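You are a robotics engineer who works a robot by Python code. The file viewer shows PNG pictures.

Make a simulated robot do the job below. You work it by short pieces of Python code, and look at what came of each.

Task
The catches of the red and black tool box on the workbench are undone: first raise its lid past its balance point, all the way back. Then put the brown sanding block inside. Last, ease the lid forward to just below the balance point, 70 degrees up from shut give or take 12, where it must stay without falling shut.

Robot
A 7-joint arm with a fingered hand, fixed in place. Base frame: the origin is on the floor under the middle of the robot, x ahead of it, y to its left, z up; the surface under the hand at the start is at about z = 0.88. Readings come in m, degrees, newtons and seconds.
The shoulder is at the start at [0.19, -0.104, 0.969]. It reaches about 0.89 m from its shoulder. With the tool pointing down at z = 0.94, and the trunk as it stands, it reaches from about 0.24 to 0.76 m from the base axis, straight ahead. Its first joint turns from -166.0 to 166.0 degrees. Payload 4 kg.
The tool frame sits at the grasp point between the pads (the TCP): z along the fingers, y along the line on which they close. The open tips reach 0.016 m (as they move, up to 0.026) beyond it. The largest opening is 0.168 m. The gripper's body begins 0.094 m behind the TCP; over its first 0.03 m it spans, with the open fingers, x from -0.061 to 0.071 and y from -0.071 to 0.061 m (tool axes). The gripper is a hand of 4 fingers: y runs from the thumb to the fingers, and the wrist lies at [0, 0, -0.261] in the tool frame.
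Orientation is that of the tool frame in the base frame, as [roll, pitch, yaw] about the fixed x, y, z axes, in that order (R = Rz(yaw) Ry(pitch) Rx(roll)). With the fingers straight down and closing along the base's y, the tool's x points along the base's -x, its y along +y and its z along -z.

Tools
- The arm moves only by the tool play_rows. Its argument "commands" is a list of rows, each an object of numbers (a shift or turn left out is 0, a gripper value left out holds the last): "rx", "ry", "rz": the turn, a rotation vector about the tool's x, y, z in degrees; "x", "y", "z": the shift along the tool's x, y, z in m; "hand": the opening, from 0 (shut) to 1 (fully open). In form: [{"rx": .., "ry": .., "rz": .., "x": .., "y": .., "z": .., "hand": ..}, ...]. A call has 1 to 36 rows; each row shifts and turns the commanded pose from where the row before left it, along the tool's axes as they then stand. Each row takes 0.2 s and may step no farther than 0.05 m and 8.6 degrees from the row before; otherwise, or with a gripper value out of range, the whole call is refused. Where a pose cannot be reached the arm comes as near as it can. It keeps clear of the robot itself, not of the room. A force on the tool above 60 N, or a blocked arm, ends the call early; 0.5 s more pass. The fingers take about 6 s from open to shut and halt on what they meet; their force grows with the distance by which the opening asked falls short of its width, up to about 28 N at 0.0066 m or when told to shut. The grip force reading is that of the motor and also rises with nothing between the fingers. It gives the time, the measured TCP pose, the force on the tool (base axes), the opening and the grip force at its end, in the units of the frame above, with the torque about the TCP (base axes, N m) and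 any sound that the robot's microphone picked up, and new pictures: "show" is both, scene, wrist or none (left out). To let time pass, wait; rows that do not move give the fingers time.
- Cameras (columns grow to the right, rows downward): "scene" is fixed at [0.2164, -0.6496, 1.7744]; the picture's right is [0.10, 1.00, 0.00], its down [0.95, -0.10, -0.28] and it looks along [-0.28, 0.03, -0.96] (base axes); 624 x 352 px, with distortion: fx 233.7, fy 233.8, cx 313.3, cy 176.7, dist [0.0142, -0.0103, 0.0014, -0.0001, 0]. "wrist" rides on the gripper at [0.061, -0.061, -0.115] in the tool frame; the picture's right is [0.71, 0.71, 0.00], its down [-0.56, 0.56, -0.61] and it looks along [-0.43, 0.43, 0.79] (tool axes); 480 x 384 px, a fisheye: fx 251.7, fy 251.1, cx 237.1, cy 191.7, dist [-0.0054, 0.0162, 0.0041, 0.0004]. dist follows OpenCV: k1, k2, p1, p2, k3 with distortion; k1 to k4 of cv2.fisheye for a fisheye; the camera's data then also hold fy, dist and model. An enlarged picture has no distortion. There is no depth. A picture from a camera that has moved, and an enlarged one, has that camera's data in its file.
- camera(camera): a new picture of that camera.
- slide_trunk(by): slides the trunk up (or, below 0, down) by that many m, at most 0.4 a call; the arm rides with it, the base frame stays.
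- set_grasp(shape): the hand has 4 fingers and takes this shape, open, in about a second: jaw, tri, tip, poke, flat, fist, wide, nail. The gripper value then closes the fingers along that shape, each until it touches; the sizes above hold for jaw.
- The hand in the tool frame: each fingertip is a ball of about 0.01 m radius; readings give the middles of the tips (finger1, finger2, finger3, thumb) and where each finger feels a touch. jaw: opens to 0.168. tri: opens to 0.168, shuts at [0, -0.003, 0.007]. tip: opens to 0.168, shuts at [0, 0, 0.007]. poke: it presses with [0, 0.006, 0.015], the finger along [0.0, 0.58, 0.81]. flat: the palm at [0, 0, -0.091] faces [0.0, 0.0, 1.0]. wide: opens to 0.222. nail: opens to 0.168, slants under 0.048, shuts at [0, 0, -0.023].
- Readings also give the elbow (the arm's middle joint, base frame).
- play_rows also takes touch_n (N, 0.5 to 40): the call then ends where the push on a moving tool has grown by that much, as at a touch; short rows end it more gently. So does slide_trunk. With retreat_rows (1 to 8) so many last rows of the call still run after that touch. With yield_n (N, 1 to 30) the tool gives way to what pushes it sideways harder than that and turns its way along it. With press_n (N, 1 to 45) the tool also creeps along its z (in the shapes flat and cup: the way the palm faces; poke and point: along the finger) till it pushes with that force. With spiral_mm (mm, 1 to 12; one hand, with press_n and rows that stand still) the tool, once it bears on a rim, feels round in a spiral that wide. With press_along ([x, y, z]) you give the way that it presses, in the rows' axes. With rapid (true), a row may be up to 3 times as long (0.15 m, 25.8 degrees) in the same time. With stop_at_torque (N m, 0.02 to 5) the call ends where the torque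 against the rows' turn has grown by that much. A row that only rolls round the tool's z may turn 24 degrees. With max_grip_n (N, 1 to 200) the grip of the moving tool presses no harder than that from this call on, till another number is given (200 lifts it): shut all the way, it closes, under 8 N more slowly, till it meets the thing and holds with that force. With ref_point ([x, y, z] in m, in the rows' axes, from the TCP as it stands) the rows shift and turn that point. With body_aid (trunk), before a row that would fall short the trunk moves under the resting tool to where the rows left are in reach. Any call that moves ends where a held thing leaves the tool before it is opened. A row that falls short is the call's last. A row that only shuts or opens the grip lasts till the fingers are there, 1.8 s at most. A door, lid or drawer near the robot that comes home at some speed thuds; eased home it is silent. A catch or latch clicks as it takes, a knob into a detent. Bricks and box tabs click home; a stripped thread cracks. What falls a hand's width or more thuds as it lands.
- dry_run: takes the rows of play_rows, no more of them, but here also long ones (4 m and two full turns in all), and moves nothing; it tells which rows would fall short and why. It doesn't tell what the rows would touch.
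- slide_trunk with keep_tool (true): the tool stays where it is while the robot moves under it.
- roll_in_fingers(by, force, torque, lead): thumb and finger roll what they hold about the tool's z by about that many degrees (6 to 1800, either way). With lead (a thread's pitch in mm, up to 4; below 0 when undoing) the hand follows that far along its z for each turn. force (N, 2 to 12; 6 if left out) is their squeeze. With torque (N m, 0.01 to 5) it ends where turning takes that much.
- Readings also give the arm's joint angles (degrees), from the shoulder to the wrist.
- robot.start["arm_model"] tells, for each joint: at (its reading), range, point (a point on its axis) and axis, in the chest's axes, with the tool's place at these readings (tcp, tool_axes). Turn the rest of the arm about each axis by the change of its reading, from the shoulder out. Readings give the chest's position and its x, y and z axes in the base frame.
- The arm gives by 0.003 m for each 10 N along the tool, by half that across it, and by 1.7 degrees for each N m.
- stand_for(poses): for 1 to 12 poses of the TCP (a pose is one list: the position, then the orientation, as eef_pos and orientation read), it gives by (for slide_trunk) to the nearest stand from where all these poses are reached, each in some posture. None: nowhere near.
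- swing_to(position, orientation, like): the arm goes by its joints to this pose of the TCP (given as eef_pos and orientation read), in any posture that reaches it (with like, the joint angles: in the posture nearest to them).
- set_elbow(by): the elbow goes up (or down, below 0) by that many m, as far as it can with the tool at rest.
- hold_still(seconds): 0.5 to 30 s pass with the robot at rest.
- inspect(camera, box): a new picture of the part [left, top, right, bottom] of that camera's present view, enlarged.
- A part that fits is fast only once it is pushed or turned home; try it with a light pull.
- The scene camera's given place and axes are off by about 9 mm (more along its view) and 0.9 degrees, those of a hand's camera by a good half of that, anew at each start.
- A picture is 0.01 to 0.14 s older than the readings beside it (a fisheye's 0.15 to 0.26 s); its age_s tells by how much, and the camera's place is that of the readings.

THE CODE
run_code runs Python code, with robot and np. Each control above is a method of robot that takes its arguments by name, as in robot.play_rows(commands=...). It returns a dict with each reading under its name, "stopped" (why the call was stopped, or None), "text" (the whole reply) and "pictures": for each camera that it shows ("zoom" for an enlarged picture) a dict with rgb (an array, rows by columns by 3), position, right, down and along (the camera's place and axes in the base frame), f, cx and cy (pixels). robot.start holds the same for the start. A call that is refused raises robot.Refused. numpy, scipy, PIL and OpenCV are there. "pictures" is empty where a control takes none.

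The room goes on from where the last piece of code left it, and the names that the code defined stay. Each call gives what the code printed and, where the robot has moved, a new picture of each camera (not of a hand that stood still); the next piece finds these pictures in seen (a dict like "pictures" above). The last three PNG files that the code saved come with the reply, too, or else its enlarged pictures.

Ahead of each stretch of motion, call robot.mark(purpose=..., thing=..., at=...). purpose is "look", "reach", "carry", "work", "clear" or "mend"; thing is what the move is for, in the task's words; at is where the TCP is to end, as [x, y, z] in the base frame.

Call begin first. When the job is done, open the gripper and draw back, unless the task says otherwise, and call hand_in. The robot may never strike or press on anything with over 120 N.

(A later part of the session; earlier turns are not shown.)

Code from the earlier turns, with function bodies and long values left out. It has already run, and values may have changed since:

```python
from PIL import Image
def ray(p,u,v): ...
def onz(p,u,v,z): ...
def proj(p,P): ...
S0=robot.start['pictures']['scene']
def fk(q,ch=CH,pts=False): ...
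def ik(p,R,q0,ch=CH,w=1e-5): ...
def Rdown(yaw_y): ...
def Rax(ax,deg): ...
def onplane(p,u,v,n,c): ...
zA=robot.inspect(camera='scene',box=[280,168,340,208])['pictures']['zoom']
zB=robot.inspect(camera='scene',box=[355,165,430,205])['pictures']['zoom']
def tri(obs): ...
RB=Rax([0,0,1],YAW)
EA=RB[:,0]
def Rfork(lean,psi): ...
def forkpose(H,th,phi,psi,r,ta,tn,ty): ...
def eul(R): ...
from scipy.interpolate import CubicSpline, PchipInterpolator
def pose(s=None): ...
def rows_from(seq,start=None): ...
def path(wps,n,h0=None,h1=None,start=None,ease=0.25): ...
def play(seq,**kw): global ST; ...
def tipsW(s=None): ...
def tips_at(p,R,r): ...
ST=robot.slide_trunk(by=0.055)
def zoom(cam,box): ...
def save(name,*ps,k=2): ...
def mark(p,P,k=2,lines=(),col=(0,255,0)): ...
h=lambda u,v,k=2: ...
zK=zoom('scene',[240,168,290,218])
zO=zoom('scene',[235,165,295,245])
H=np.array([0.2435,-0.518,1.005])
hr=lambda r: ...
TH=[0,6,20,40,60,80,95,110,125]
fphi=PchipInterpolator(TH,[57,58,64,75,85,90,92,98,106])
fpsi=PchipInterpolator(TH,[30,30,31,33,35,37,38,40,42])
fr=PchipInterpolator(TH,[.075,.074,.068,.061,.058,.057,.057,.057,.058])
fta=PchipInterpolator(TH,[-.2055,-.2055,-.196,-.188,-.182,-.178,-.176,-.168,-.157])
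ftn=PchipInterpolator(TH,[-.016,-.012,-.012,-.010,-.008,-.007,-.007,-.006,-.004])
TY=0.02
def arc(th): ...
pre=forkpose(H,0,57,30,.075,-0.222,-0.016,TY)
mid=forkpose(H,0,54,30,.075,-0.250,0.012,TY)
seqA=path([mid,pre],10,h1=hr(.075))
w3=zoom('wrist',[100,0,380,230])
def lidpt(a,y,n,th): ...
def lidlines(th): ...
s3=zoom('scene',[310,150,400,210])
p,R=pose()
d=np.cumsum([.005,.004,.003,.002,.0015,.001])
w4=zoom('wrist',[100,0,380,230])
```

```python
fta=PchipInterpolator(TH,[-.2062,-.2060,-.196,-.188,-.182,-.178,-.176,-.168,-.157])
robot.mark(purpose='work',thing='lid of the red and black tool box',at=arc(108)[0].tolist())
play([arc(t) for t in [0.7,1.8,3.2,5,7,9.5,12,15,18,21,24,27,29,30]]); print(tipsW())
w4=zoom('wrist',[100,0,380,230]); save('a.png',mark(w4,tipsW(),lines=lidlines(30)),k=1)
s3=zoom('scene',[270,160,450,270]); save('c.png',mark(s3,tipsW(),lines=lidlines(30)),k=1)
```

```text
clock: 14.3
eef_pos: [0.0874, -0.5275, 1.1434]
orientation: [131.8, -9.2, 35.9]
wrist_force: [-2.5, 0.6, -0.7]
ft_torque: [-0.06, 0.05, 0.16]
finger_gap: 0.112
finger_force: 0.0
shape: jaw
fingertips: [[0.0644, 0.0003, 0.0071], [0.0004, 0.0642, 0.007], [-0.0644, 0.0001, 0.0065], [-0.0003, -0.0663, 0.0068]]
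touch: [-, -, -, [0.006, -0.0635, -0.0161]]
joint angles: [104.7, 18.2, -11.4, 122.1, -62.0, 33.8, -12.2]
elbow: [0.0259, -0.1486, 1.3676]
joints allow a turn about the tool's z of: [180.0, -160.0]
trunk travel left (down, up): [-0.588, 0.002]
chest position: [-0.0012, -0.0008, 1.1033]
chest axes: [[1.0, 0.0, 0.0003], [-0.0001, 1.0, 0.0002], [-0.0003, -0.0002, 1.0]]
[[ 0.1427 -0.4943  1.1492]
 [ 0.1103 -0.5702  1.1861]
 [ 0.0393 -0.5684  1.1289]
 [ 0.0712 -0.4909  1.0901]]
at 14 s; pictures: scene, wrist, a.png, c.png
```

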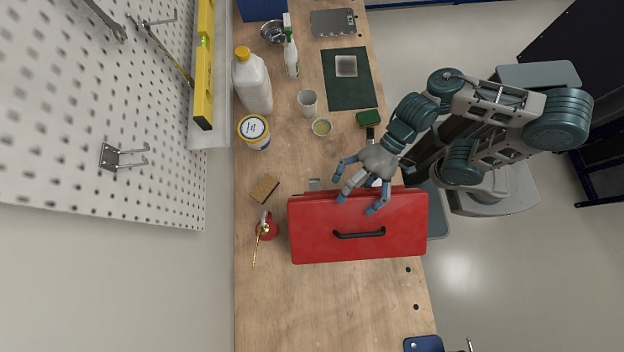

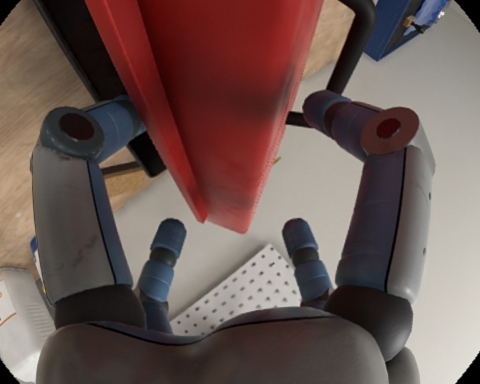

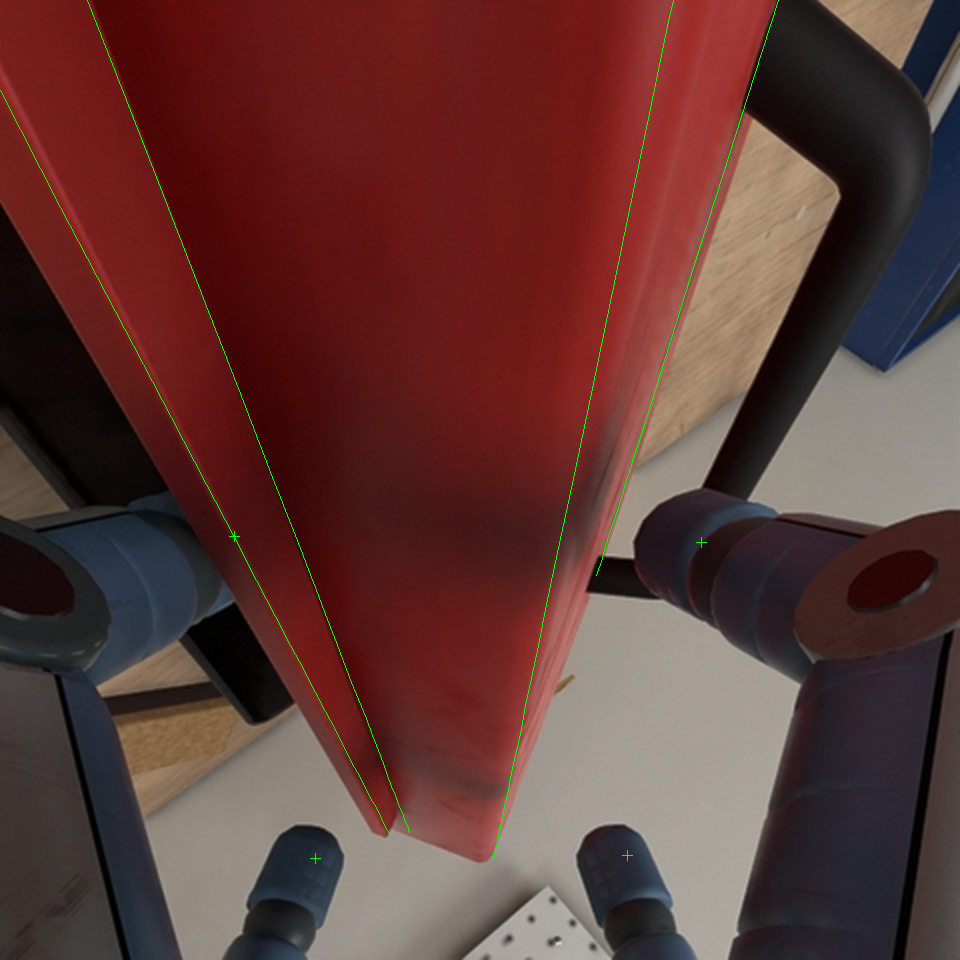

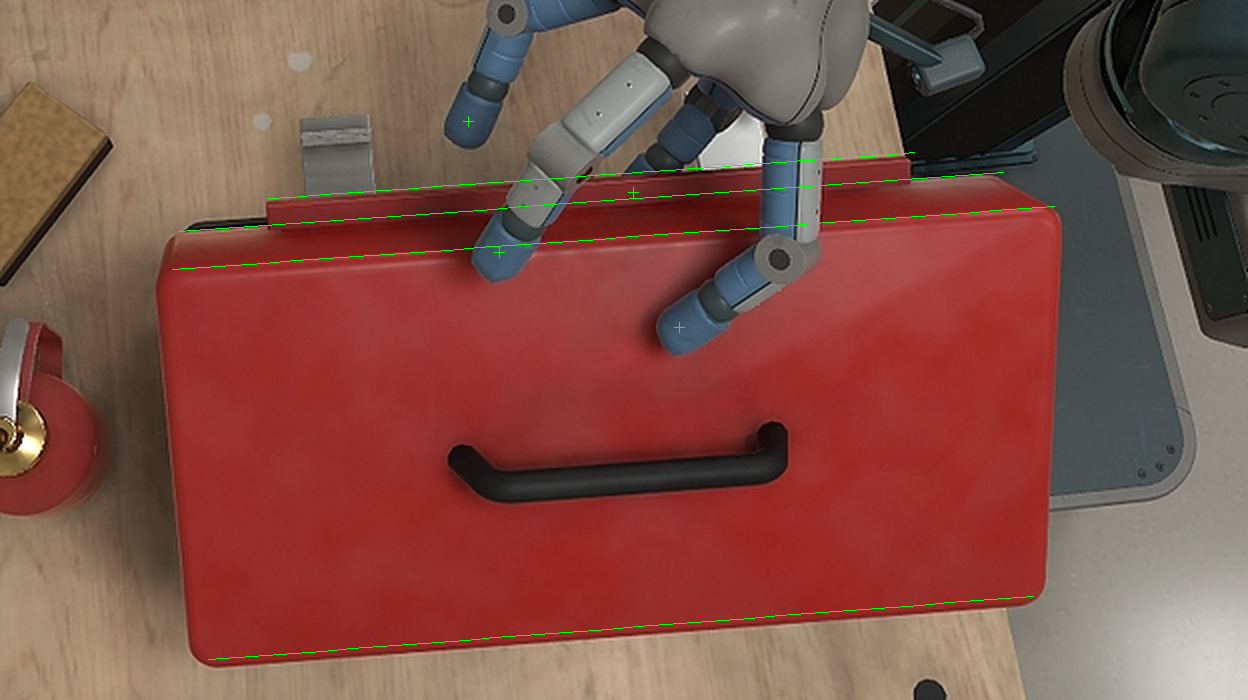

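```python
fr=PchipInterpolator(TH,[.075,.074,.068,.061,.056,.0545,.0545,.0545,.056])
play([arc(t) for t in [31.5,34,37.5,41.5,45.5,49.5,53.5,57.5,61.5,65.5,69.5,73,76.5,80,83,86,88.5,90.5,92]]); print(tipsW())
def look(th):
    global w4,s3
    w4=zoom('wrist',[100,0,380,260]); save('a.png',mark(w4,tipsW(),lines=lidlines(th)),k=1)
    s3=zoom('scene',[265,170,465,310]); save('c.png',mark(s3,tipsW(),lines=lidlines(th)),k=1)
look(92)
```

```text
clock: 18.6
eef_pos: [0.2811, -0.5243, 1.2097]
orientation: [151.5, 25.8, 36.6]
wrist_force: [1.7, -0.1, 0.9]
ft_torque: [0.0, -0.05, -0.03]
finger_gap: 0.0915
finger_force: 0.0
shape: jaw
fingertips: [[0.0564, -0.0005, 0.0073], [-0.0001, 0.0556, 0.0072], [-0.0545, 0.0, 0.0073], [-0.0007, -0.0561, 0.0074]]
touch: [[0.0498, -0.006, 0.0061], -, -, -]
joint angles: [35.5, 27.9, -6.1, 93.6, 30.4, 54.4, -47.5]
elbow: [0.2001, -0.1028, 1.3684]
joints allow a turn about the tool's z of: [220.0, -120.0]
trunk travel left (down, up): [-0.588, 0.002]
chest position: [-0.0009, -0.0006, 1.1033]
chest axes: [[1.0, 0.0001, 0.0], [-0.0001, 1.0, 0.0001], [0.0, -0.0001, 1.0]]
[[ 0.3214 -0.4982  1.1792]
 [ 0.3193 -0.5611  1.2279]
 [ 0.2415 -0.558   1.2276]
 [ 0.2417 -0.4966  1.18  ]]
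at 19 s; pictures: scene, wrist, a.png, c.png
```

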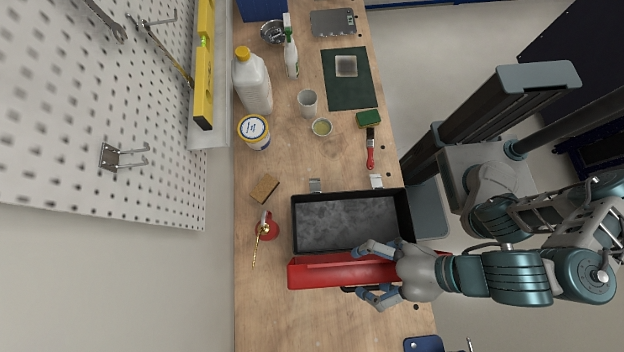

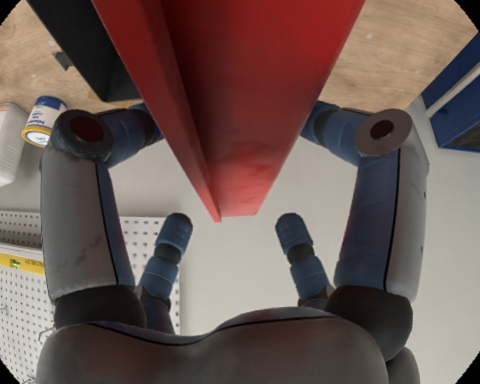

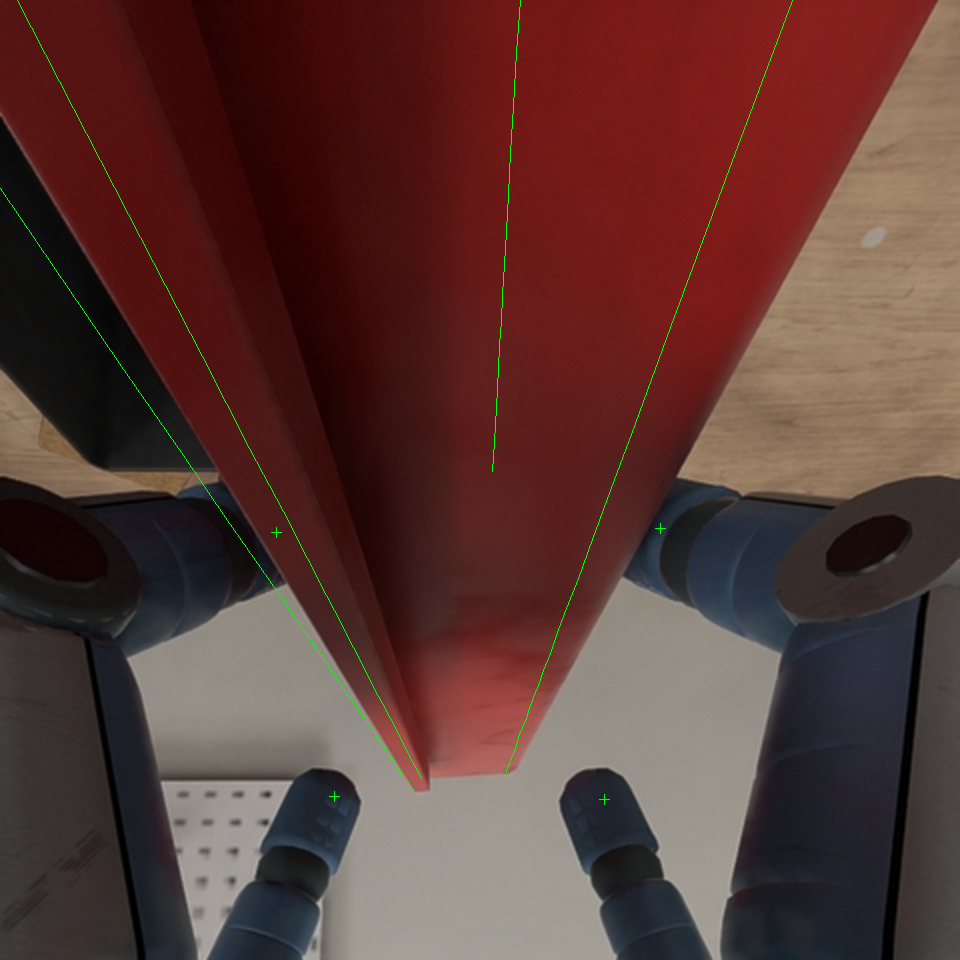

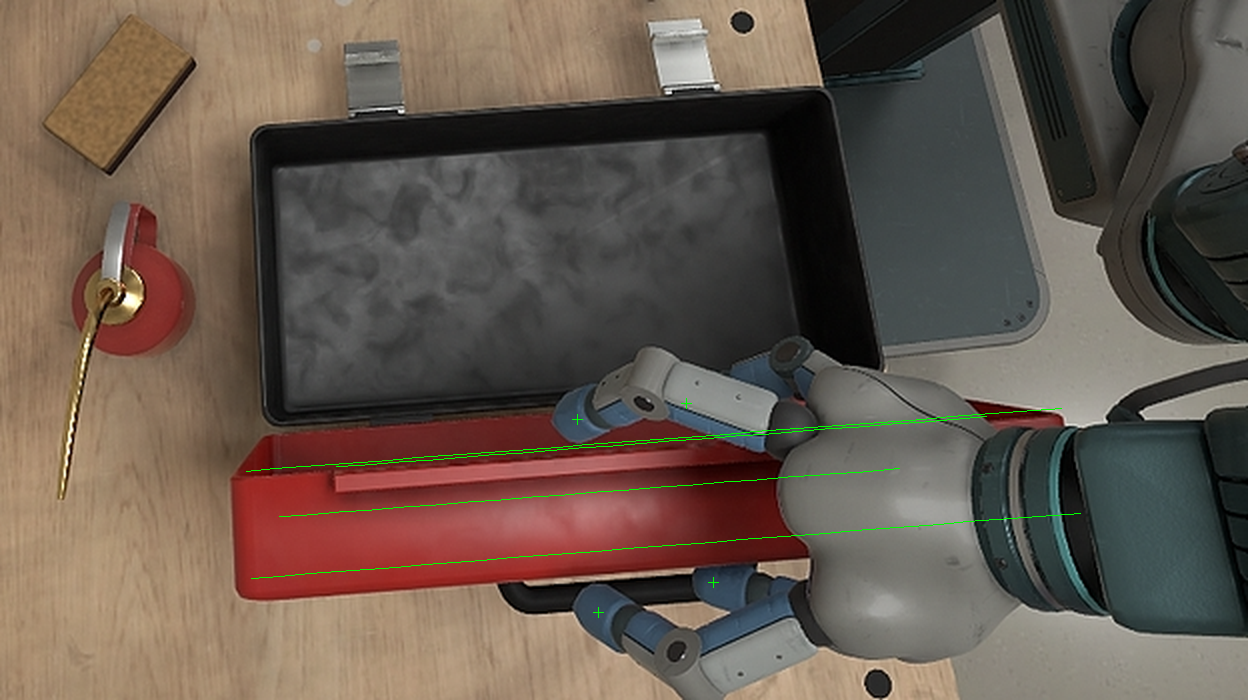

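```python
def backpose(th,lean,psi,r,ta=-0.177,tn=0.065,ty=TY):
    R=Rfork(lean,psi); return lidpt(ta,ty,tn,th)-R@np.array([r,0,0.007]),R,hr(r)
u=np.linspace(0,1,14)[1:]
seq=[backpose(94+16*x,1+7*x,38,0.0555+0.0365*x,ta=-0.179+0.003*x) for x in u]
print(robot.dry_run(commands=rows_from(seq))['text'])
for p,R,hh in seq[::3]: print(tips_at(p,R,0.009+0.084*hh)[[3,0]].ravel())
robot.mark(purpose='work',thing='lid of the red and black tool box',at=seq[-1][0].tolist())
play(seq); print(tipsW()); look(110)
```

```text
every row is in reach
fingertips at the last pose, as now bent (base frame): [[0.342, -0.522, 1.168], [0.347, -0.584, 1.216], [0.27, -0.582, 1.227], [0.264, -0.52, 1.179]]
[ 0.2426 -0.498   1.1793  0.325  -0.5002  1.1771]
[ 0.2416 -0.4979  1.176   0.3358 -0.5005  1.1708]
[ 0.2403 -0.4979  1.1727  0.3462 -0.5008  1.1639]
[ 0.2386 -0.4979  1.1695  0.356  -0.501   1.1563]
[ 0.2365 -0.4978  1.1663  0.3653 -0.5013  1.1482]
clock: 21.6
eef_pos: [0.3076, -0.5472, 1.2038]
orientation: [157.0, 32.3, 39.9]
wrist_force: [0.8, -0.1, 0.0]
ft_torque: [0.01, -0.03, 0.02]
finger_gap: 0.1673
finger_force: 0.0
shape: jaw
fingertips: [[0.0928, 0.0, 0.0066], [-0.0006, 0.0931, 0.0073], [-0.0924, -0.0004, 0.0073], [0.0, -0.0928, 0.0071]]
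joint angles: [30.3, 25.9, 6.9, 80.9, 47.4, 52.5, -60.8]
elbow: [0.2398, -0.1412, 1.3608]
joints allow a turn about the tool's z of: [230.0, -110.0]
trunk travel left (down, up): [-0.588, 0.002]
chest position: [-0.0006, -0.0007, 1.1033]
chest axes: [[1.0, -0.0002, -0.0003], [0.0002, 1.0, 0.0002], [0.0003, -0.0002, 1.0]]
[[ 0.3669 -0.5009  1.1491]
 [ 0.3762 -0.6053  1.2292]
 [ 0.2465 -0.6016  1.2474]
 [ 0.237  -0.4985  1.1676]]
at 22 s; pictures: scene, wrist, a.png, c.png
```

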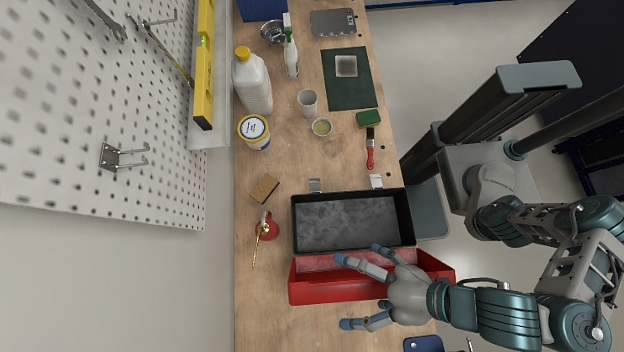

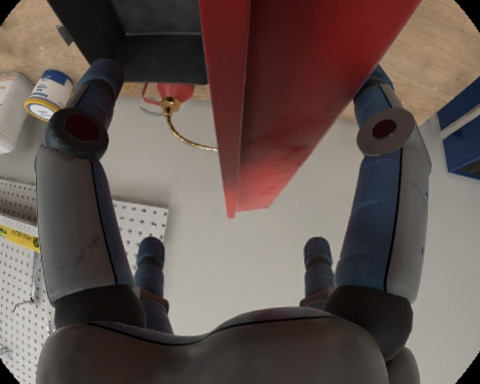

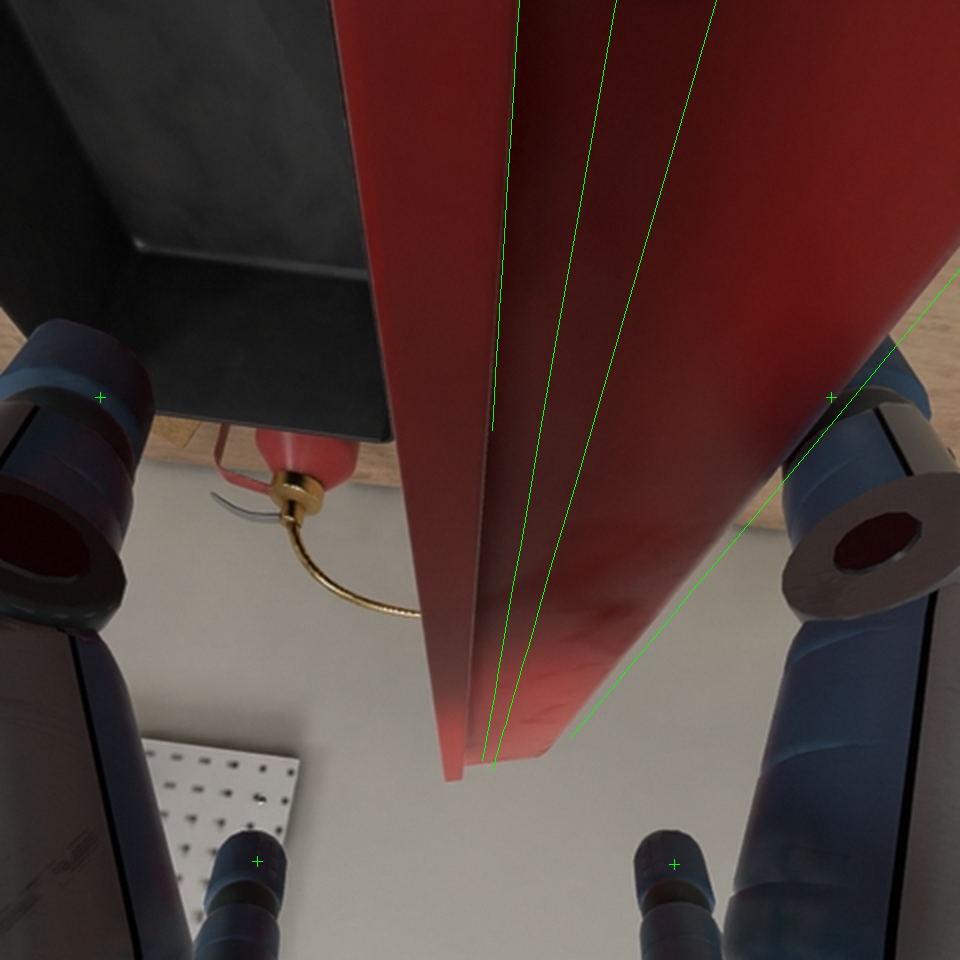

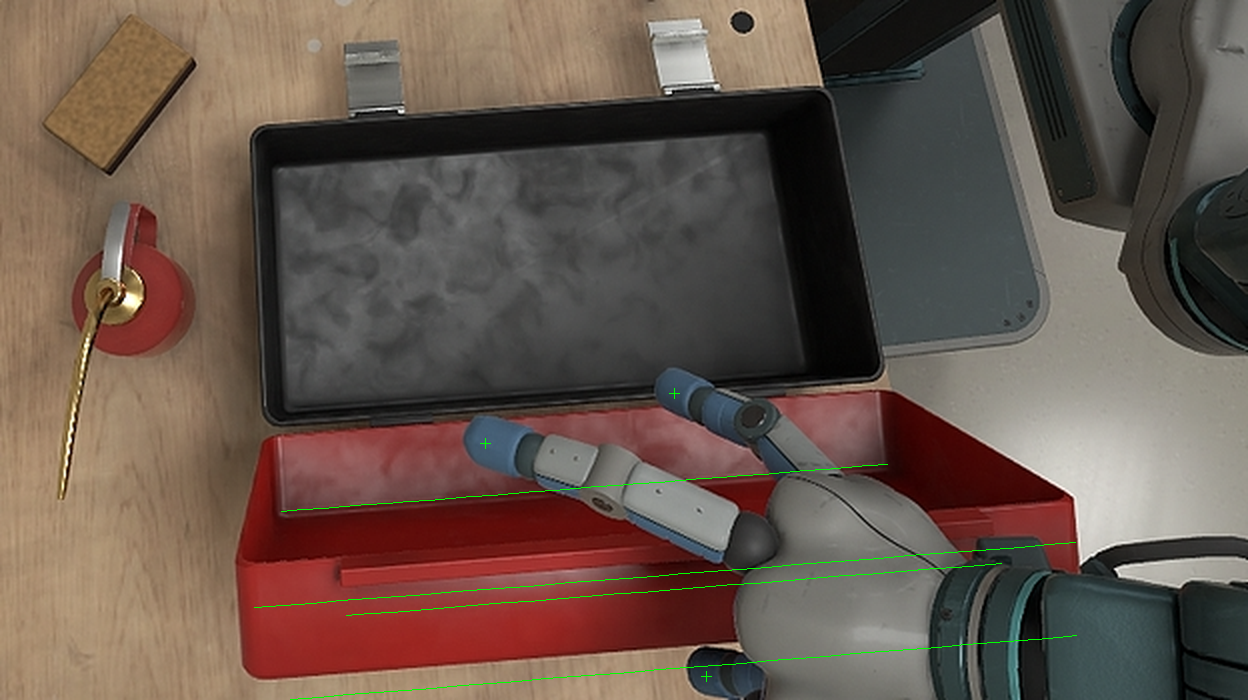

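```python
W5=seen['wrist']; ST5=ST; w5=w4; s5=s3
SB=np.array([0.003,-0.0005,0])  # scene camera bias
for th in (103,104,105,106,107):
    print(th,(proj(s5,[lidpt(-.2075,-.148,.005,th)+SB,lidpt(-.2075,-.148,-.001,th)+SB,lidpt(-.192,-.185,.053,th)+SB])+.5).ravel()*2,(proj(w5,[lidpt(-.2075,-.148,.005,th)])+.5)*2)
p,R=pose(); kn=p+R@np.array([0.074,0,-0.054]); print('knuckle',kn,'edge',lidpt(-.195,.05,.053,105))
w6=zoom('wrist',[325,70,415,160]); save('a.png',w6)
print('trigger tip',tri([(w5,*h(211,493)),(zK,*h(625,589))]))
print('handle top',tri([(w5,*h(217,470)),(zK,*h(660,594))]))
print('cap',tri([(w5,*h(291,519)),(zO,301,271)]))
print('floor corner',tri([(w5,*h(137,245)),(s5,*h(274,170))]))
print('rim corner',tri([(w5,*h(391,441)),(s5,*h(268,421))]))
print('rim',[onz(s5,*h(u,v),1.004)-SB for u,v in [(250,124),(830,86),(886,378),(262,427)]])
print('floor',[onz(s5,*h(u,v),0.885)-SB for u,v in [(273,168),(768,131),(808,372),(285,410)]])
zA2=zoom('scene',[280,168,340,208]); zB2=zoom('scene',[355,165,430,205])
Image.fromarray(np.vstack([np.hstack([zA['rgb'],zB['rgb']]),np.hstack([zA2['rgb'],zB2['rgb']])])).save('m.png')
```

```text
103 [342.503  567.0282 341.5696 553.2386 268.7471 668.0294] [[434.065  781.5984]]
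104 [343.0678 575.2519 342.133  561.5473 269.3669 674.5738] [[442.4129 780.65  ]]
105 [343.6327 583.4149 342.6972 569.8045 269.9908 680.9988] [[450.7362 779.5578]]
106 [344.1975 591.5119 343.2618 578.0048 270.6184 687.3008] [[459.031  778.3227]]
107 [344.7616 599.5374 343.8265 586.1426 271.2493 693.4766] [[467.2934 776.9454]]
knuckle [ 0.3624 -0.4739  1.2063] edge [ 0.3465 -0.4708  1.1796]
trigger tip (array([ 0.0854, -0.7954,  1.0029]), array([0.003, 0.003]))
handle top (array([ 0.0859, -0.791 ,  0.9858]), array([0.0015, 0.0015]))
cap (array([ 0.1418, -0.8055,  1.0097]), array([0.0007, 0.0007]))
floor corner (array([ 0.054 , -0.7005,  0.8952]), array([0.0044, 0.0044]))
rim corner (array([ 0.2321, -0.7116,  1.0062]), array([0.002, 0.002]))
rim [array([ 0.0417, -0.7095,  1.004 ]), array([ 0.0545, -0.3184,  1.004 ]), array([ 0.244 , -0.3231,  1.004 ]), array([ 0.2342, -0.7159,  1.004 ])]
floor [array([ 0.0511, -0.7039,  0.885 ]), array([ 0.0603, -0.3223,  0.885 ]), array([ 0.239 , -0.3283,  0.885 ]), array([ 0.2275, -0.7088,  0.885 ])]
at 22 s; pictures: a.png, m.png
```

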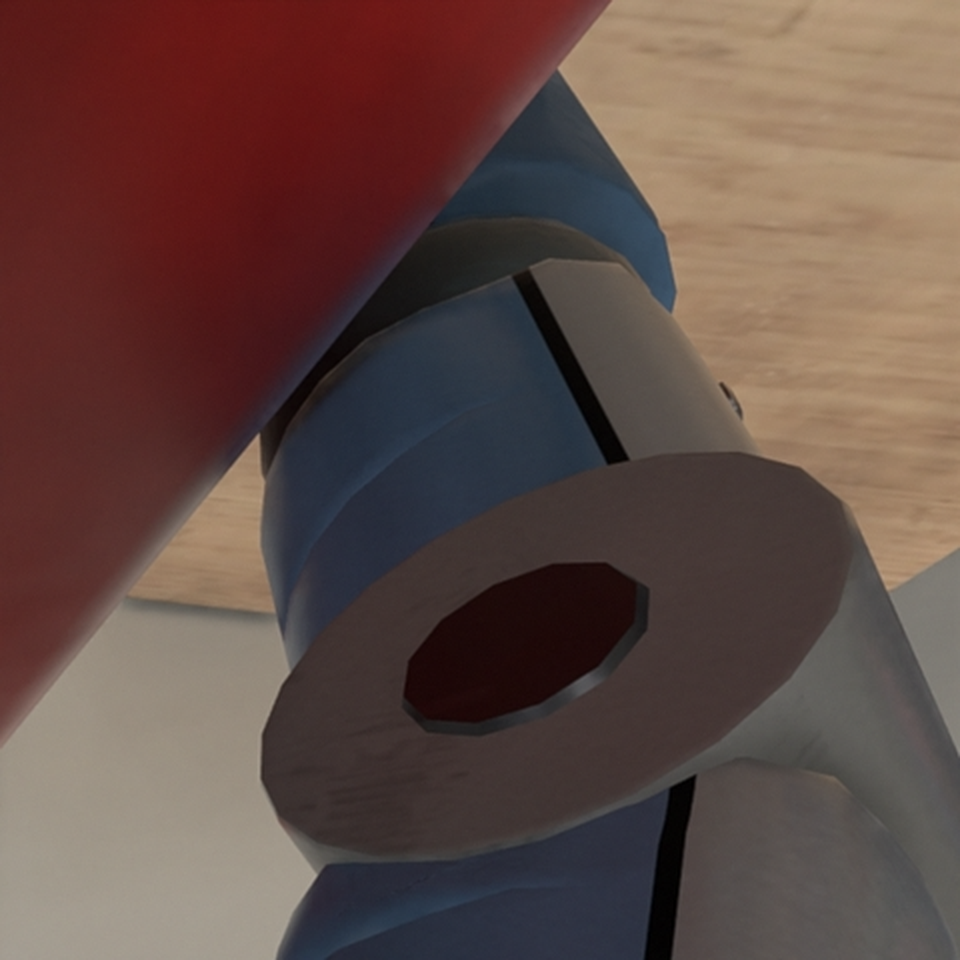

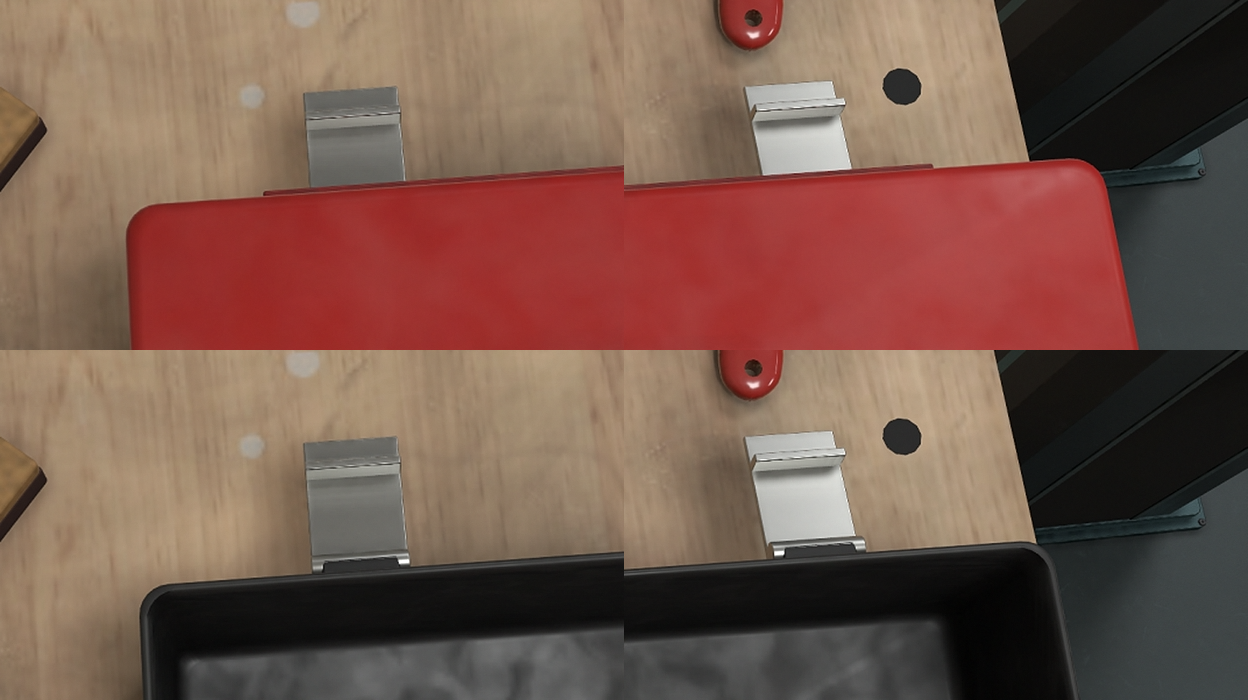

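```python
cs=np.array([onz(zK,*h(u,v),0.906) for u,v in [(650,64),(820,189),(579,505),(401,374)]])-SB
BC=cs.mean(0); l=(cs[2]-cs[1]+cs[3]-cs[0])/2; w=(cs[1]-cs[0]+cs[2]-cs[3])/2
BH=np.degrees(np.arctan2(l[1],l[0])); print(BC,np.linalg.norm(l),np.linalg.norm(w),BH,np.degrees(np.arctan2(w[1],w[0])))
BL=l/np.linalg.norm(l); BW=np.array([-BL[1],BL[0],0])
def Rgr(head,tau,roll):  # fingers point along heading, tilted tau from vertical; roll about the heading
    return Rax([0,0,1],head+90)@Rax([0,1,0],roll)@Rax([1,0,0],-tau)@Rdown(-45)
def pinch(mid,R,r): return np.array(mid)-R@np.array([r/2,-r/2,0.007]),R,hr(r)
def knuckle(r):
    B=np.array([0.044,-0.100]); T=np.array([r,0.007]); L1,L2=0.055,0.0639
    d=np.linalg.norm(T-B); a=(L1**2-L2**2+d*d)/(2*d); hh=np.sqrt(max(0,L1**2-a*a)); u=(T-B)/d
    return B+a*u+hh*np.array([u[1],-u[0]])
def handpts(p,R,r):
    k=knuckle(r); pts=[]
    for e in [(1,0),(0,1),(-1,0),(0,-1)]:
        for a,z in list(np.linspace([r,.007],k,5))+list(np.linspace(k,[.044,-.1],4)[1:]): pts.append([a*e[0],a*e[1],z,0.011])
    pts+=[[0,0,-.14,.06],[0,0,-.2,.05],[0,0,-.26,.055],[.066,-.066,-.125,.02]]
    pts=np.array(pts); return p+pts[:,:3]@R.T,pts[:,3]
def segd(P,a,b):
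    a=np.array(a);b=np.array(b); t=np.clip((P-a)@(b-a)/((b-a)@(b-a)),0,1); return np.linalg.norm(P-a-t[:,None]*(b-a),axis=1)
def boxd(P,lo,hi): return np.linalg.norm(np.maximum(0,np.maximum(np.array(lo)-P,P-np.array(hi))),axis=1)
def clear(p,R,r):
    P,rad=handpts(p,R,r)
    Lp=(P-H)@(RB@Rax([0,1,0],105))
    return dict(oil=min((segd(P,[.087,-.794,.9],[.087,-.794,1.003])-.008-rad).min(),(segd(P,[.14,-.805,.88],[.14,-.805,.97])-.04-rad).min(),(segd(P,[.14,-.805,1.03],[.26,-.83,1.07])-.02-rad).min()).round(3),
      box=(boxd(P,[.041,-.716,.88],[.245,-.318,1.005])-rad).min().round(3),latch=(boxd(P,[-.022,-.645,.95],[.05,-.6,.975])-rad).min().round(3),
      wall=(P[:,1]+.94-rad).min().round(3),table=(P[:,2]-.88-rad).min().round(3),lid=(boxd(Lp,[-.2075,-.2,-.002],[0,.2,.054])-rad).min().round(3))
CHn=np.array(ST['chest position'])
for head,tau,roll in [(-50,50,6),(-55,45,6),(-55,50,6),(-55,50,3),(-58,45,6),(-60,40,6),(-60,45,3),(-60,50,0),(-65,40,3),(-52,55,6)]:
    R=Rgr(head,tau,roll); m=BC-0.003*BL; m[2]=0.898
    p,R,_=pinch(m,R,0.072); q,e,er=ik(p,R,np.array([100,0,60,50,-40,30,-30.]),CHn)
    print(head,tau,roll,q.round(0),round(e,4),clear(p,R,.072),robot.stand_for(poses=[list(p)+list(eul(R))])['text'])
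print('shelf',[onplane(S0,u,v,[0,1,0],-0.93) for u,v in [(187,150),(205,231),(110,158)]],onz(S0,229,147,1.22))
```

```text
[-0.0155 -0.8144  0.906 ] 0.10705032931073151 0.0610970206013985 -40.77931497898442 48.41095172542019
-50 50 6 [107.   2.  69.  41. -44.  26. -71.] 0.0 {'oil': np.float64(0.012), 'box': np.float64(0.039), 'latch': np.float64(0.058), 'wall': np.float64(0.039), 'table': np.float64(0.002), 'lid': np.float64(0.188)} by: None
-55 45 6 [105.   1.  65.  46. -35.  29. -70.] 0.0 {'oil': np.float64(0.013), 'box': np.float64(0.033), 'latch': np.float64(0.063), 'wall': np.float64(0.033), 'table': np.float64(0.002), 'lid': np.float64(0.188)} by: None
-55 50 6 [106.   1.  62.  53. -37.  21. -73.] 0.0 {'oil': np.float64(0.014), 'box': np.float64(0.034), 'latch': np.float64(0.053), 'wall': np.float64(0.039), 'table': np.float64(0.002), 'lid': np.float64(0.189)} by: None
-55 50 3 [107.   2.  66.  45. -41.  25. -68.] 0.0 {'oil': np.float64(0.019), 'box': np.float64(0.036), 'latch': np.float64(0.059), 'wall': np.float64(0.036), 'table': np.float64(0.004), 'lid': np.float64(0.195)} by: None
-58 45 6 [104.   1.  62.  51. -31.  26. -70.] 0.0 {'oil': np.float64(0.015), 'box': np.float64(0.031), 'latch': np.float64(0.061), 'wall': np.float64(0.033), 'table': np.float64(0.002), 'lid': np.float64(0.189)} by: None
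-60 40 6 [102.   1.  64.  43. -28.  35. -67.] 0.0 {'oil': np.float64(0.015), 'box': np.float64(0.03), 'latch': np.float64(0.058), 'wall': np.float64(0.027), 'table': np.float64(0.002), 'lid': np.float64(0.189)} by: None
-60 45 3 [104.   1.  64.  47. -33.  29. -65.] 0.0 {'oil': np.float64(0.022), 'box': np.float64(0.031), 'latch': np.float64(0.06), 'wall': np.float64(0.031), 'table': np.float64(0.004), 'lid': np.float64(0.196)} by: None
-60 50 0 [106.   2.  65.  49. -38.  23. -64.] 0.0 {'oil': np.float64(0.028), 'box': np.float64(0.033), 'latch': np.float64(0.059), 'wall': np.float64(0.034), 'table': np.float64(0.007), 'lid': np.float64(0.203)} by: None
-65 40 3 [102.   1.  65.  42. -27.  35. -61.] 0.0 {'oil': np.float64(0.025), 'box': np.float64(0.03), 'latch': np.float64(0.053), 'wall': np.float64(0.026), 'table': np.float64(0.004), 'lid': np.float64(0.199)} by: None
-52 55 6 [108.   2.  65.  52. -44.  17. -75.] 0.0 {'oil': np.float64(0.014), 'box': np.float64(0.038), 'latch': np.float64(0.048), 'wall': np.float64(0.045), 'table': np.float64(0.002), 'lid': np.float64(0.19)} by: None
shelf [array([-0.0341, -0.93  ,  1.2516]), array([ 0.1502, -0.93  ,  1.1407]), array([ 0.0654, -0.93  ,  1.4564])] [-0.047  -0.8407  1.22  ]
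at 22 s; pictures: scene, wrist
```

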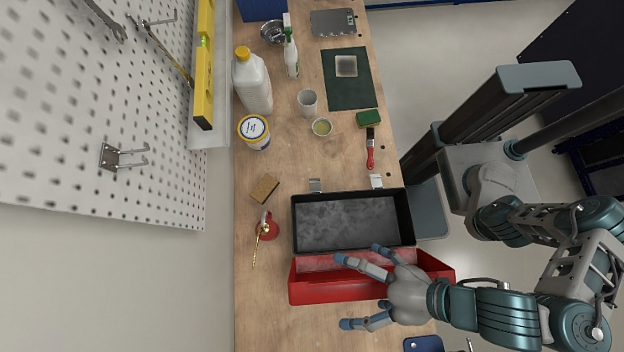

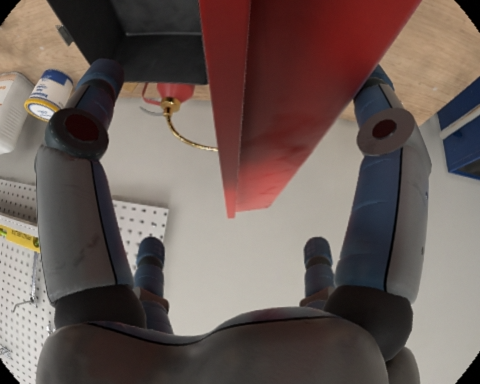

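```python
p0,R0_=pose()
def plan_block(head,tau,roll,n=32):
    Rg=Rgr(head,tau,roll); m=BC-0.002*BL; m[2]=0.898
    g=pinch(m,Rg,0.072)
    d=np.array([np.cos(np.radians(head)),np.sin(np.radians(head)),0])
    pre=(g[0]-0.02*d+np.array([0,0,0.04]),Rg)
    wps=[(p0+np.array([0.002,0.005,0.055]),R0_),(np.array([0.255,-0.555,1.305]),Rfork(0,39)),(np.array([0.12,-0.63,1.26]),Rgr(-80,42,0)),(np.array([0.0,-0.77,1.10]),Rgr(head-5,tau-1,roll)),pre]
    return path(wps,n,h0=1.0,h1=hr(0.072),ease=0.2),g
for c in [(-52,52,3),(-55,50,3),(-58,52,2),(-60,55,3)]:
    sq,g=plan_block(*c)
    print(c,robot.dry_run(commands=rows_from(sq+[g]))['text'])
print(robot.stand_for(poses=[list(p0)+list(eul(R0_))])['text'])
```

```text
(-52, 52, 3) would fall short: row 5, 6 (row 5: joint 5 at its end (1 is at the shoulder); short by 0.016 m and 1.0 degrees; another posture of the arm reaches the last pose; with body_aid the robot looks for a place from which the rows are in reach)
fingertips at the last pose, as now bent (base frame): [[0.027, -0.766, 0.882], [0.081, -0.827, 0.986], [-0.023, -0.907, 0.992], [-0.077, -0.847, 0.889]]
(-55, 50, 3) would fall short: row 5, 6 (row 5: joint 5 at its end (1 is at the shoulder); short by 0.016 m and 1.0 degrees; another posture of the arm reaches the last pose; with body_aid the robot looks for a place from which the rows are in reach)
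fingertips at the last pose, as now bent (base frame): [[0.029, -0.769, 0.883], [0.082, -0.835, 0.983], [-0.026, -0.909, 0.99], [-0.079, -0.844, 0.889]]
(-58, 52, 2) would fall short: row 5, 6 (row 5: joint 5 at its end (1 is at the shoulder); short by 0.016 m and 1.0 degrees; another posture of the arm reaches the last pose; with body_aid the robot looks for a place from which the rows are in reach)
fingertips at the last pose, as now bent (base frame): [[0.032, -0.771, 0.883], [0.077, -0.838, 0.987], [-0.034, -0.906, 0.991], [-0.08, -0.841, 0.888]]
(-60, 55, 3) would fall short: row 5, 6 (row 5: joint 5 at its end (1 is at the shoulder); short by 0.016 m and 1.0 degrees; another posture of the arm reaches the last pose; with body_aid the robot looks for a place from which the rows are in reach)
fingertips at the last pose, as now bent (base frame): [[0.034, -0.774, 0.882], [0.076, -0.836, 0.99], [-0.038, -0.901, 0.996], [-0.08, -0.839, 0.889]]
by: 0.0
at 22 s; pictures: scene, wrist
```

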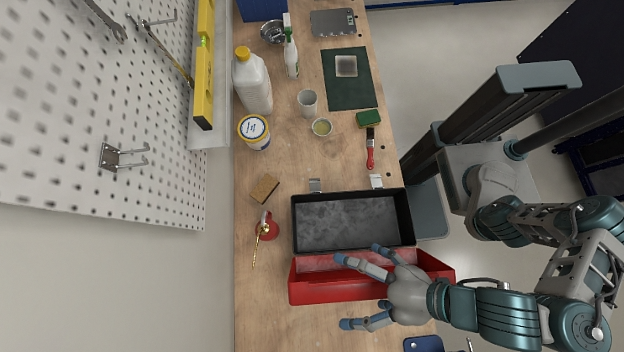

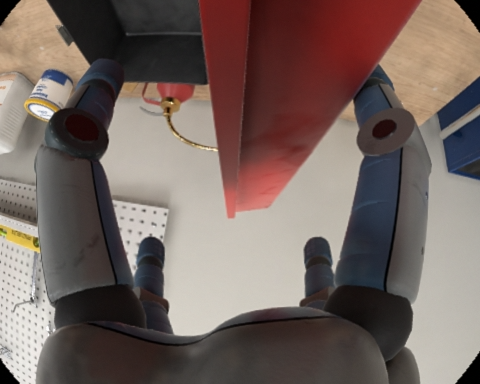

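```python
def f1pose(tip,R,r=0.093): return np.array(tip)-R@np.array([r,0,.007]),R
def plan_block(head,tau,roll,n=32):
    Rg=Rgr(head,tau,roll); m=BC-0.002*BL; m[2]=0.898
    g=pinch(m,Rg,0.072)
    d=np.array([np.cos(np.radians(head)),np.sin(np.radians(head)),0])
    pre=(g[0]-0.02*d+np.array([0,0,0.035]),Rg)
    wps=[f1pose([.372,-.503,1.195],Rfork(4,43)),f1pose([.335,-.51,1.245],Rfork(-3,48)),(np.array([0.12,-0.62,1.25]),Rgr(-78,50,0)),(np.array([-0.015,-0.765,1.09]),Rgr(head-5,tau-1,roll)),pre]
    return path(wps,n,h0=1.0,h1=hr(0.072),ease=0.2),g
sq,g=plan_block(-54,52,2)
rows=rows_from(sq); print(max(np.linalg.norm([r['rx'],r['ry'],r['rz']]) for r in rows),max(np.linalg.norm([r['x'],r['y'],r['z']]) for r in rows))
for p,R,hh in sq+[g]: print(p,{k:float(v) for k,v in clear(p,R,0.009+0.084*hh).items()})
print(robot.dry_run(commands=rows_from(sq+[g]))['text'])
```

```text
3.251924041211814 0.02793306599341406
[ 0.3085 -0.5469  1.2089] {'oil': 0.262, 'box': 0.156, 'latch': 0.28, 'wall': 0.325, 'table': 0.263, 'lid': 0.004}
[ 0.3097 -0.5464  1.2174] {'oil': 0.269, 'box': 0.163, 'latch': 0.286, 'wall': 0.326, 'table': 0.272, 'lid': 0.006}
[ 0.3108 -0.5457  1.2293] {'oil': 0.278, 'box': 0.173, 'latch': 0.294, 'wall': 0.328, 'table': 0.284, 'lid': 0.009}
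[ 0.3099 -0.5449  1.2442] {'oil': 0.289, 'box': 0.185, 'latch': 0.302, 'wall': 0.33, 'table': 0.3, 'lid': 0.011}
[ 0.3036 -0.5442  1.2615] {'oil': 0.303, 'box': 0.199, 'latch': 0.31, 'wall': 0.332, 'table': 0.318, 'lid': 0.013}
[ 0.2894 -0.5443  1.2792] {'oil': 0.316, 'box': 0.213, 'latch': 0.313, 'wall': 0.334, 'table': 0.338, 'lid': 0.026}
[ 0.2707 -0.5461  1.2925] {'oil': 0.327, 'box': 0.223, 'latch': 0.312, 'wall': 0.334, 'table': 0.348, 'lid': 0.037}
[ 0.2505 -0.5503  1.2998] {'oil': 0.33, 'box': 0.229, 'latch': 0.306, 'wall': 0.332, 'table': 0.354, 'lid': 0.04}
[ 0.2298 -0.5571  1.3012] {'oil': 0.323, 'box': 0.229, 'latch': 0.296, 'wall': 0.327, 'table': 0.354, 'lid': 0.038}
[ 0.2087 -0.566   1.2976] {'oil': 0.312, 'box': 0.226, 'latch': 0.282, 'wall': 0.317, 'table': 0.351, 'lid': 0.04}
[ 0.1876 -0.5767  1.2902] {'oil': 0.298, 'box': 0.22, 'latch': 0.267, 'wall': 0.304, 'table': 0.345, 'lid': 0.049}
[ 0.1666 -0.5888  1.2797] {'oil': 0.283, 'box': 0.211, 'latch': 0.25, 'wall': 0.291, 'table': 0.336, 'lid': 0.065}
[ 0.1459 -0.602   1.2673] {'oil': 0.267, 'box': 0.201, 'latch': 0.234, 'wall': 0.276, 'table': 0.326, 'lid': 0.084}
[ 0.1257 -0.6159  1.2539] {'oil': 0.252, 'box': 0.189, 'latch': 0.219, 'wall': 0.26, 'table': 0.314, 'lid': 0.102}
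[ 0.1062 -0.6302  1.2404] {'oil': 0.239, 'box': 0.176, 'latch': 0.207, 'wall': 0.245, 'table': 0.301, 'lid': 0.12}
[ 0.0876 -0.6446  1.2271] {'oil': 0.222, 'box': 0.162, 'latch': 0.195, 'wall': 0.229, 'table': 0.287, 'lid': 0.137}
[ 0.07   -0.6592  1.2138] {'oil': 0.205, 'box': 0.149, 'latch': 0.183, 'wall': 0.214, 'table': 0.274, 'lid': 0.149}
[ 0.0536 -0.6737  1.2003] {'oil': 0.19, 'box': 0.136, 'latch': 0.171, 'wall': 0.199, 'table': 0.261, 'lid': 0.161}
[ 0.0385 -0.6882  1.1864] {'oil': 0.176, 'box': 0.122, 'latch': 0.154, 'wall': 0.184, 'table': 0.247, 'lid': 0.172}
[ 0.0249 -0.7024  1.172 ] {'oil': 0.163, 'box': 0.109, 'latch': 0.139, 'wall': 0.169, 'table': 0.234, 'lid': 0.181}
[ 0.0129 -0.7164  1.1568] {'oil': 0.15, 'box': 0.094, 'latch': 0.126, 'wall': 0.155, 'table': 0.219, 'lid': 0.189}
[ 0.0027 -0.73    1.1408] {'oil': 0.134, 'box': 0.079, 'latch': 0.114, 'wall': 0.142, 'table': 0.203, 'lid': 0.196}
[-0.0055 -0.7432  1.1236] {'oil': 0.119, 'box': 0.063, 'latch': 0.104, 'wall': 0.129, 'table': 0.187, 'lid': 0.202}
[-0.0117 -0.7557  1.1052] {'oil': 0.105, 'box': 0.048, 'latch': 0.094, 'wall': 0.116, 'table': 0.169, 'lid': 0.205}
[-0.0157 -0.7676  1.0854] {'oil': 0.093, 'box': 0.034, 'latch': 0.086, 'wall': 0.104, 'table': 0.149, 'lid': 0.207}
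[-0.0175 -0.7789  1.0641] {'oil': 0.082, 'box': 0.025, 'latch': 0.075, 'wall': 0.092, 'table': 0.127, 'lid': 0.206}
[-0.0175 -0.7896  1.0416] {'oil': 0.064, 'box': 0.029, 'latch': 0.064, 'wall': 0.081, 'table': 0.105, 'lid': 0.203}
[-0.0164 -0.7984  1.0217] {'oil': 0.047, 'box': 0.032, 'latch': 0.057, 'wall': 0.072, 'table': 0.085, 'lid': 0.201}
[-0.0151 -0.8054  1.0051] {'oil': 0.035, 'box': 0.035, 'latch': 0.057, 'wall': 0.065, 'table': 0.068, 'lid': 0.199}
[-0.0139 -0.8108  0.9922] {'oil': 0.028, 'box': 0.037, 'latch': 0.059, 'wall': 0.059, 'table': 0.055, 'lid': 0.198}
[-0.0129 -0.8146  0.9829] {'oil': 0.025, 'box': 0.039, 'latch': 0.063, 'wall': 0.055, 'table': 0.046, 'lid': 0.198}
[-0.0124 -0.8169  0.9774] {'oil': 0.024, 'box': 0.039, 'latch': 0.065, 'wall': 0.053, 'table': 0.04, 'lid': 0.198}
[-0.0006 -0.8331  0.9424] {'oil': 0.021, 'box': 0.037, 'latch': 0.058, 'wall': 0.037, 'table': 0.005, 'lid': 0.196}
every row is in reach
fingertips at the last pose, as now bent (base frame): [[0.029, -0.768, 0.883], [0.079, -0.831, 0.987], [-0.027, -0.907, 0.991], [-0.078, -0.845, 0.888]]
at 22 s; pictures: scene, wrist
```

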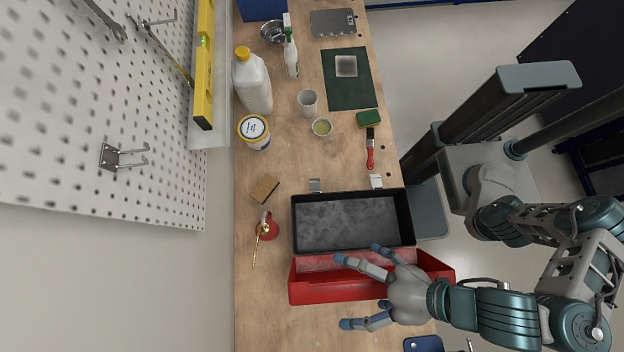

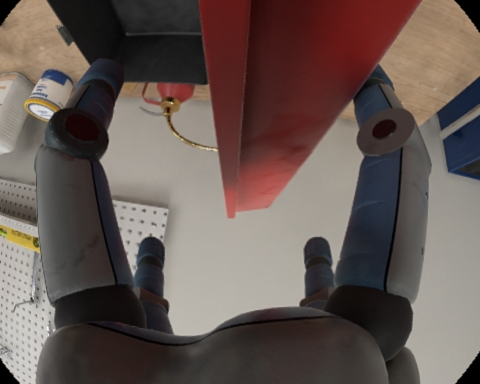

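```python
HEAD,TAU,ROLL=-54,52,2
Rg=Rgr(HEAD,TAU,ROLL); dg=np.array([np.cos(np.radians(HEAD)),np.sin(np.radians(HEAD)),0])
wps=[f1pose([.376,-.503,1.195],Rfork(4,43)),f1pose([.338,-.51,1.247],Rfork(-3,48)),(np.array([0.12,-0.62,1.25]),Rgr(-78,50,0)),(np.array([-0.02,-0.765,1.09]),Rgr(HEAD-5,TAU-1,ROLL)),(g[0]-0.02*dg+np.array([0,0,0.035]),Rg)]
sq=path(wps,32,h0=1.0,h1=hr(0.072),ease=0.2)
t=robot.dry_run(commands=rows_from(sq))['text']; print(t)
if t.startswith('every'):
    robot.mark(purpose='reach',thing='brown sanding block',at=g[0].tolist())
    play(sq); print(tipsW())
    def blocklines(c=BC):
        C=[c+sx*0.0535*BL+sy*0.0305*BW for sx,sy in [(-1,-1),(1,-1),(1,1),(-1,1)]]
        D=[np.r_[x[:2],0.88] for x in C]
        return [(C[i],C[(i+1)%4]) for i in range(4)]+[(D[i],D[(i+1)%4]) for i in range(4)]
    w7=zoom('wrist',[100,0,380,260]); save('a.png',mark(w7,tipsW(),lines=blocklines()),k=1)
    s7=zoom('scene',[215,140,335,240]); save('c.png',mark(s7,tipsW()+SB),k=1)
```

```text
every row is in reach
fingertips at the last pose, as now bent (base frame): [[0.017, -0.751, 0.918], [0.067, -0.815, 1.022], [-0.039, -0.891, 1.026], [-0.09, -0.828, 0.923]]
clock: 28.4
eef_pos: [-0.0146, -0.8168, 0.9773]
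orientation: [139.1, 35.6, 67.7]
wrist_force: [0.3, -0.2, 0.1]
ft_torque: [0.01, -0.02, -0.01]
finger_gap: 0.1269
finger_force: 0.0
shape: jaw
fingertips: [[0.0733, -0.0002, 0.0067], [0.0005, 0.0727, 0.0067], [-0.0731, -0.0001, 0.0077], [-0.0001, -0.0727, 0.0065]]
joint angles: [105.3, 7.5, 60.4, 51.4, -46.3, 24.2, -67.5]
elbow: [-0.0774, -0.3869, 1.2011]
joints allow a turn about the tool's z of: [240.0, -100.0]
trunk travel left (down, up): [-0.588, 0.002]
chest position: [-0.001, -0.0007, 1.1028]
chest axes: [[1.0, 0.0, 0.0001], [0.0, 1.0, 0.0002], [-0.0001, -0.0002, 1.0]]
[[ 0.0108 -0.7661  0.9304]
 [ 0.0498 -0.816   1.0116]
 [-0.0339 -0.8768  1.0151]
 [-0.0731 -0.8259  0.9347]]
at 28 s; pictures: scene, wrist, a.png, c.png
```

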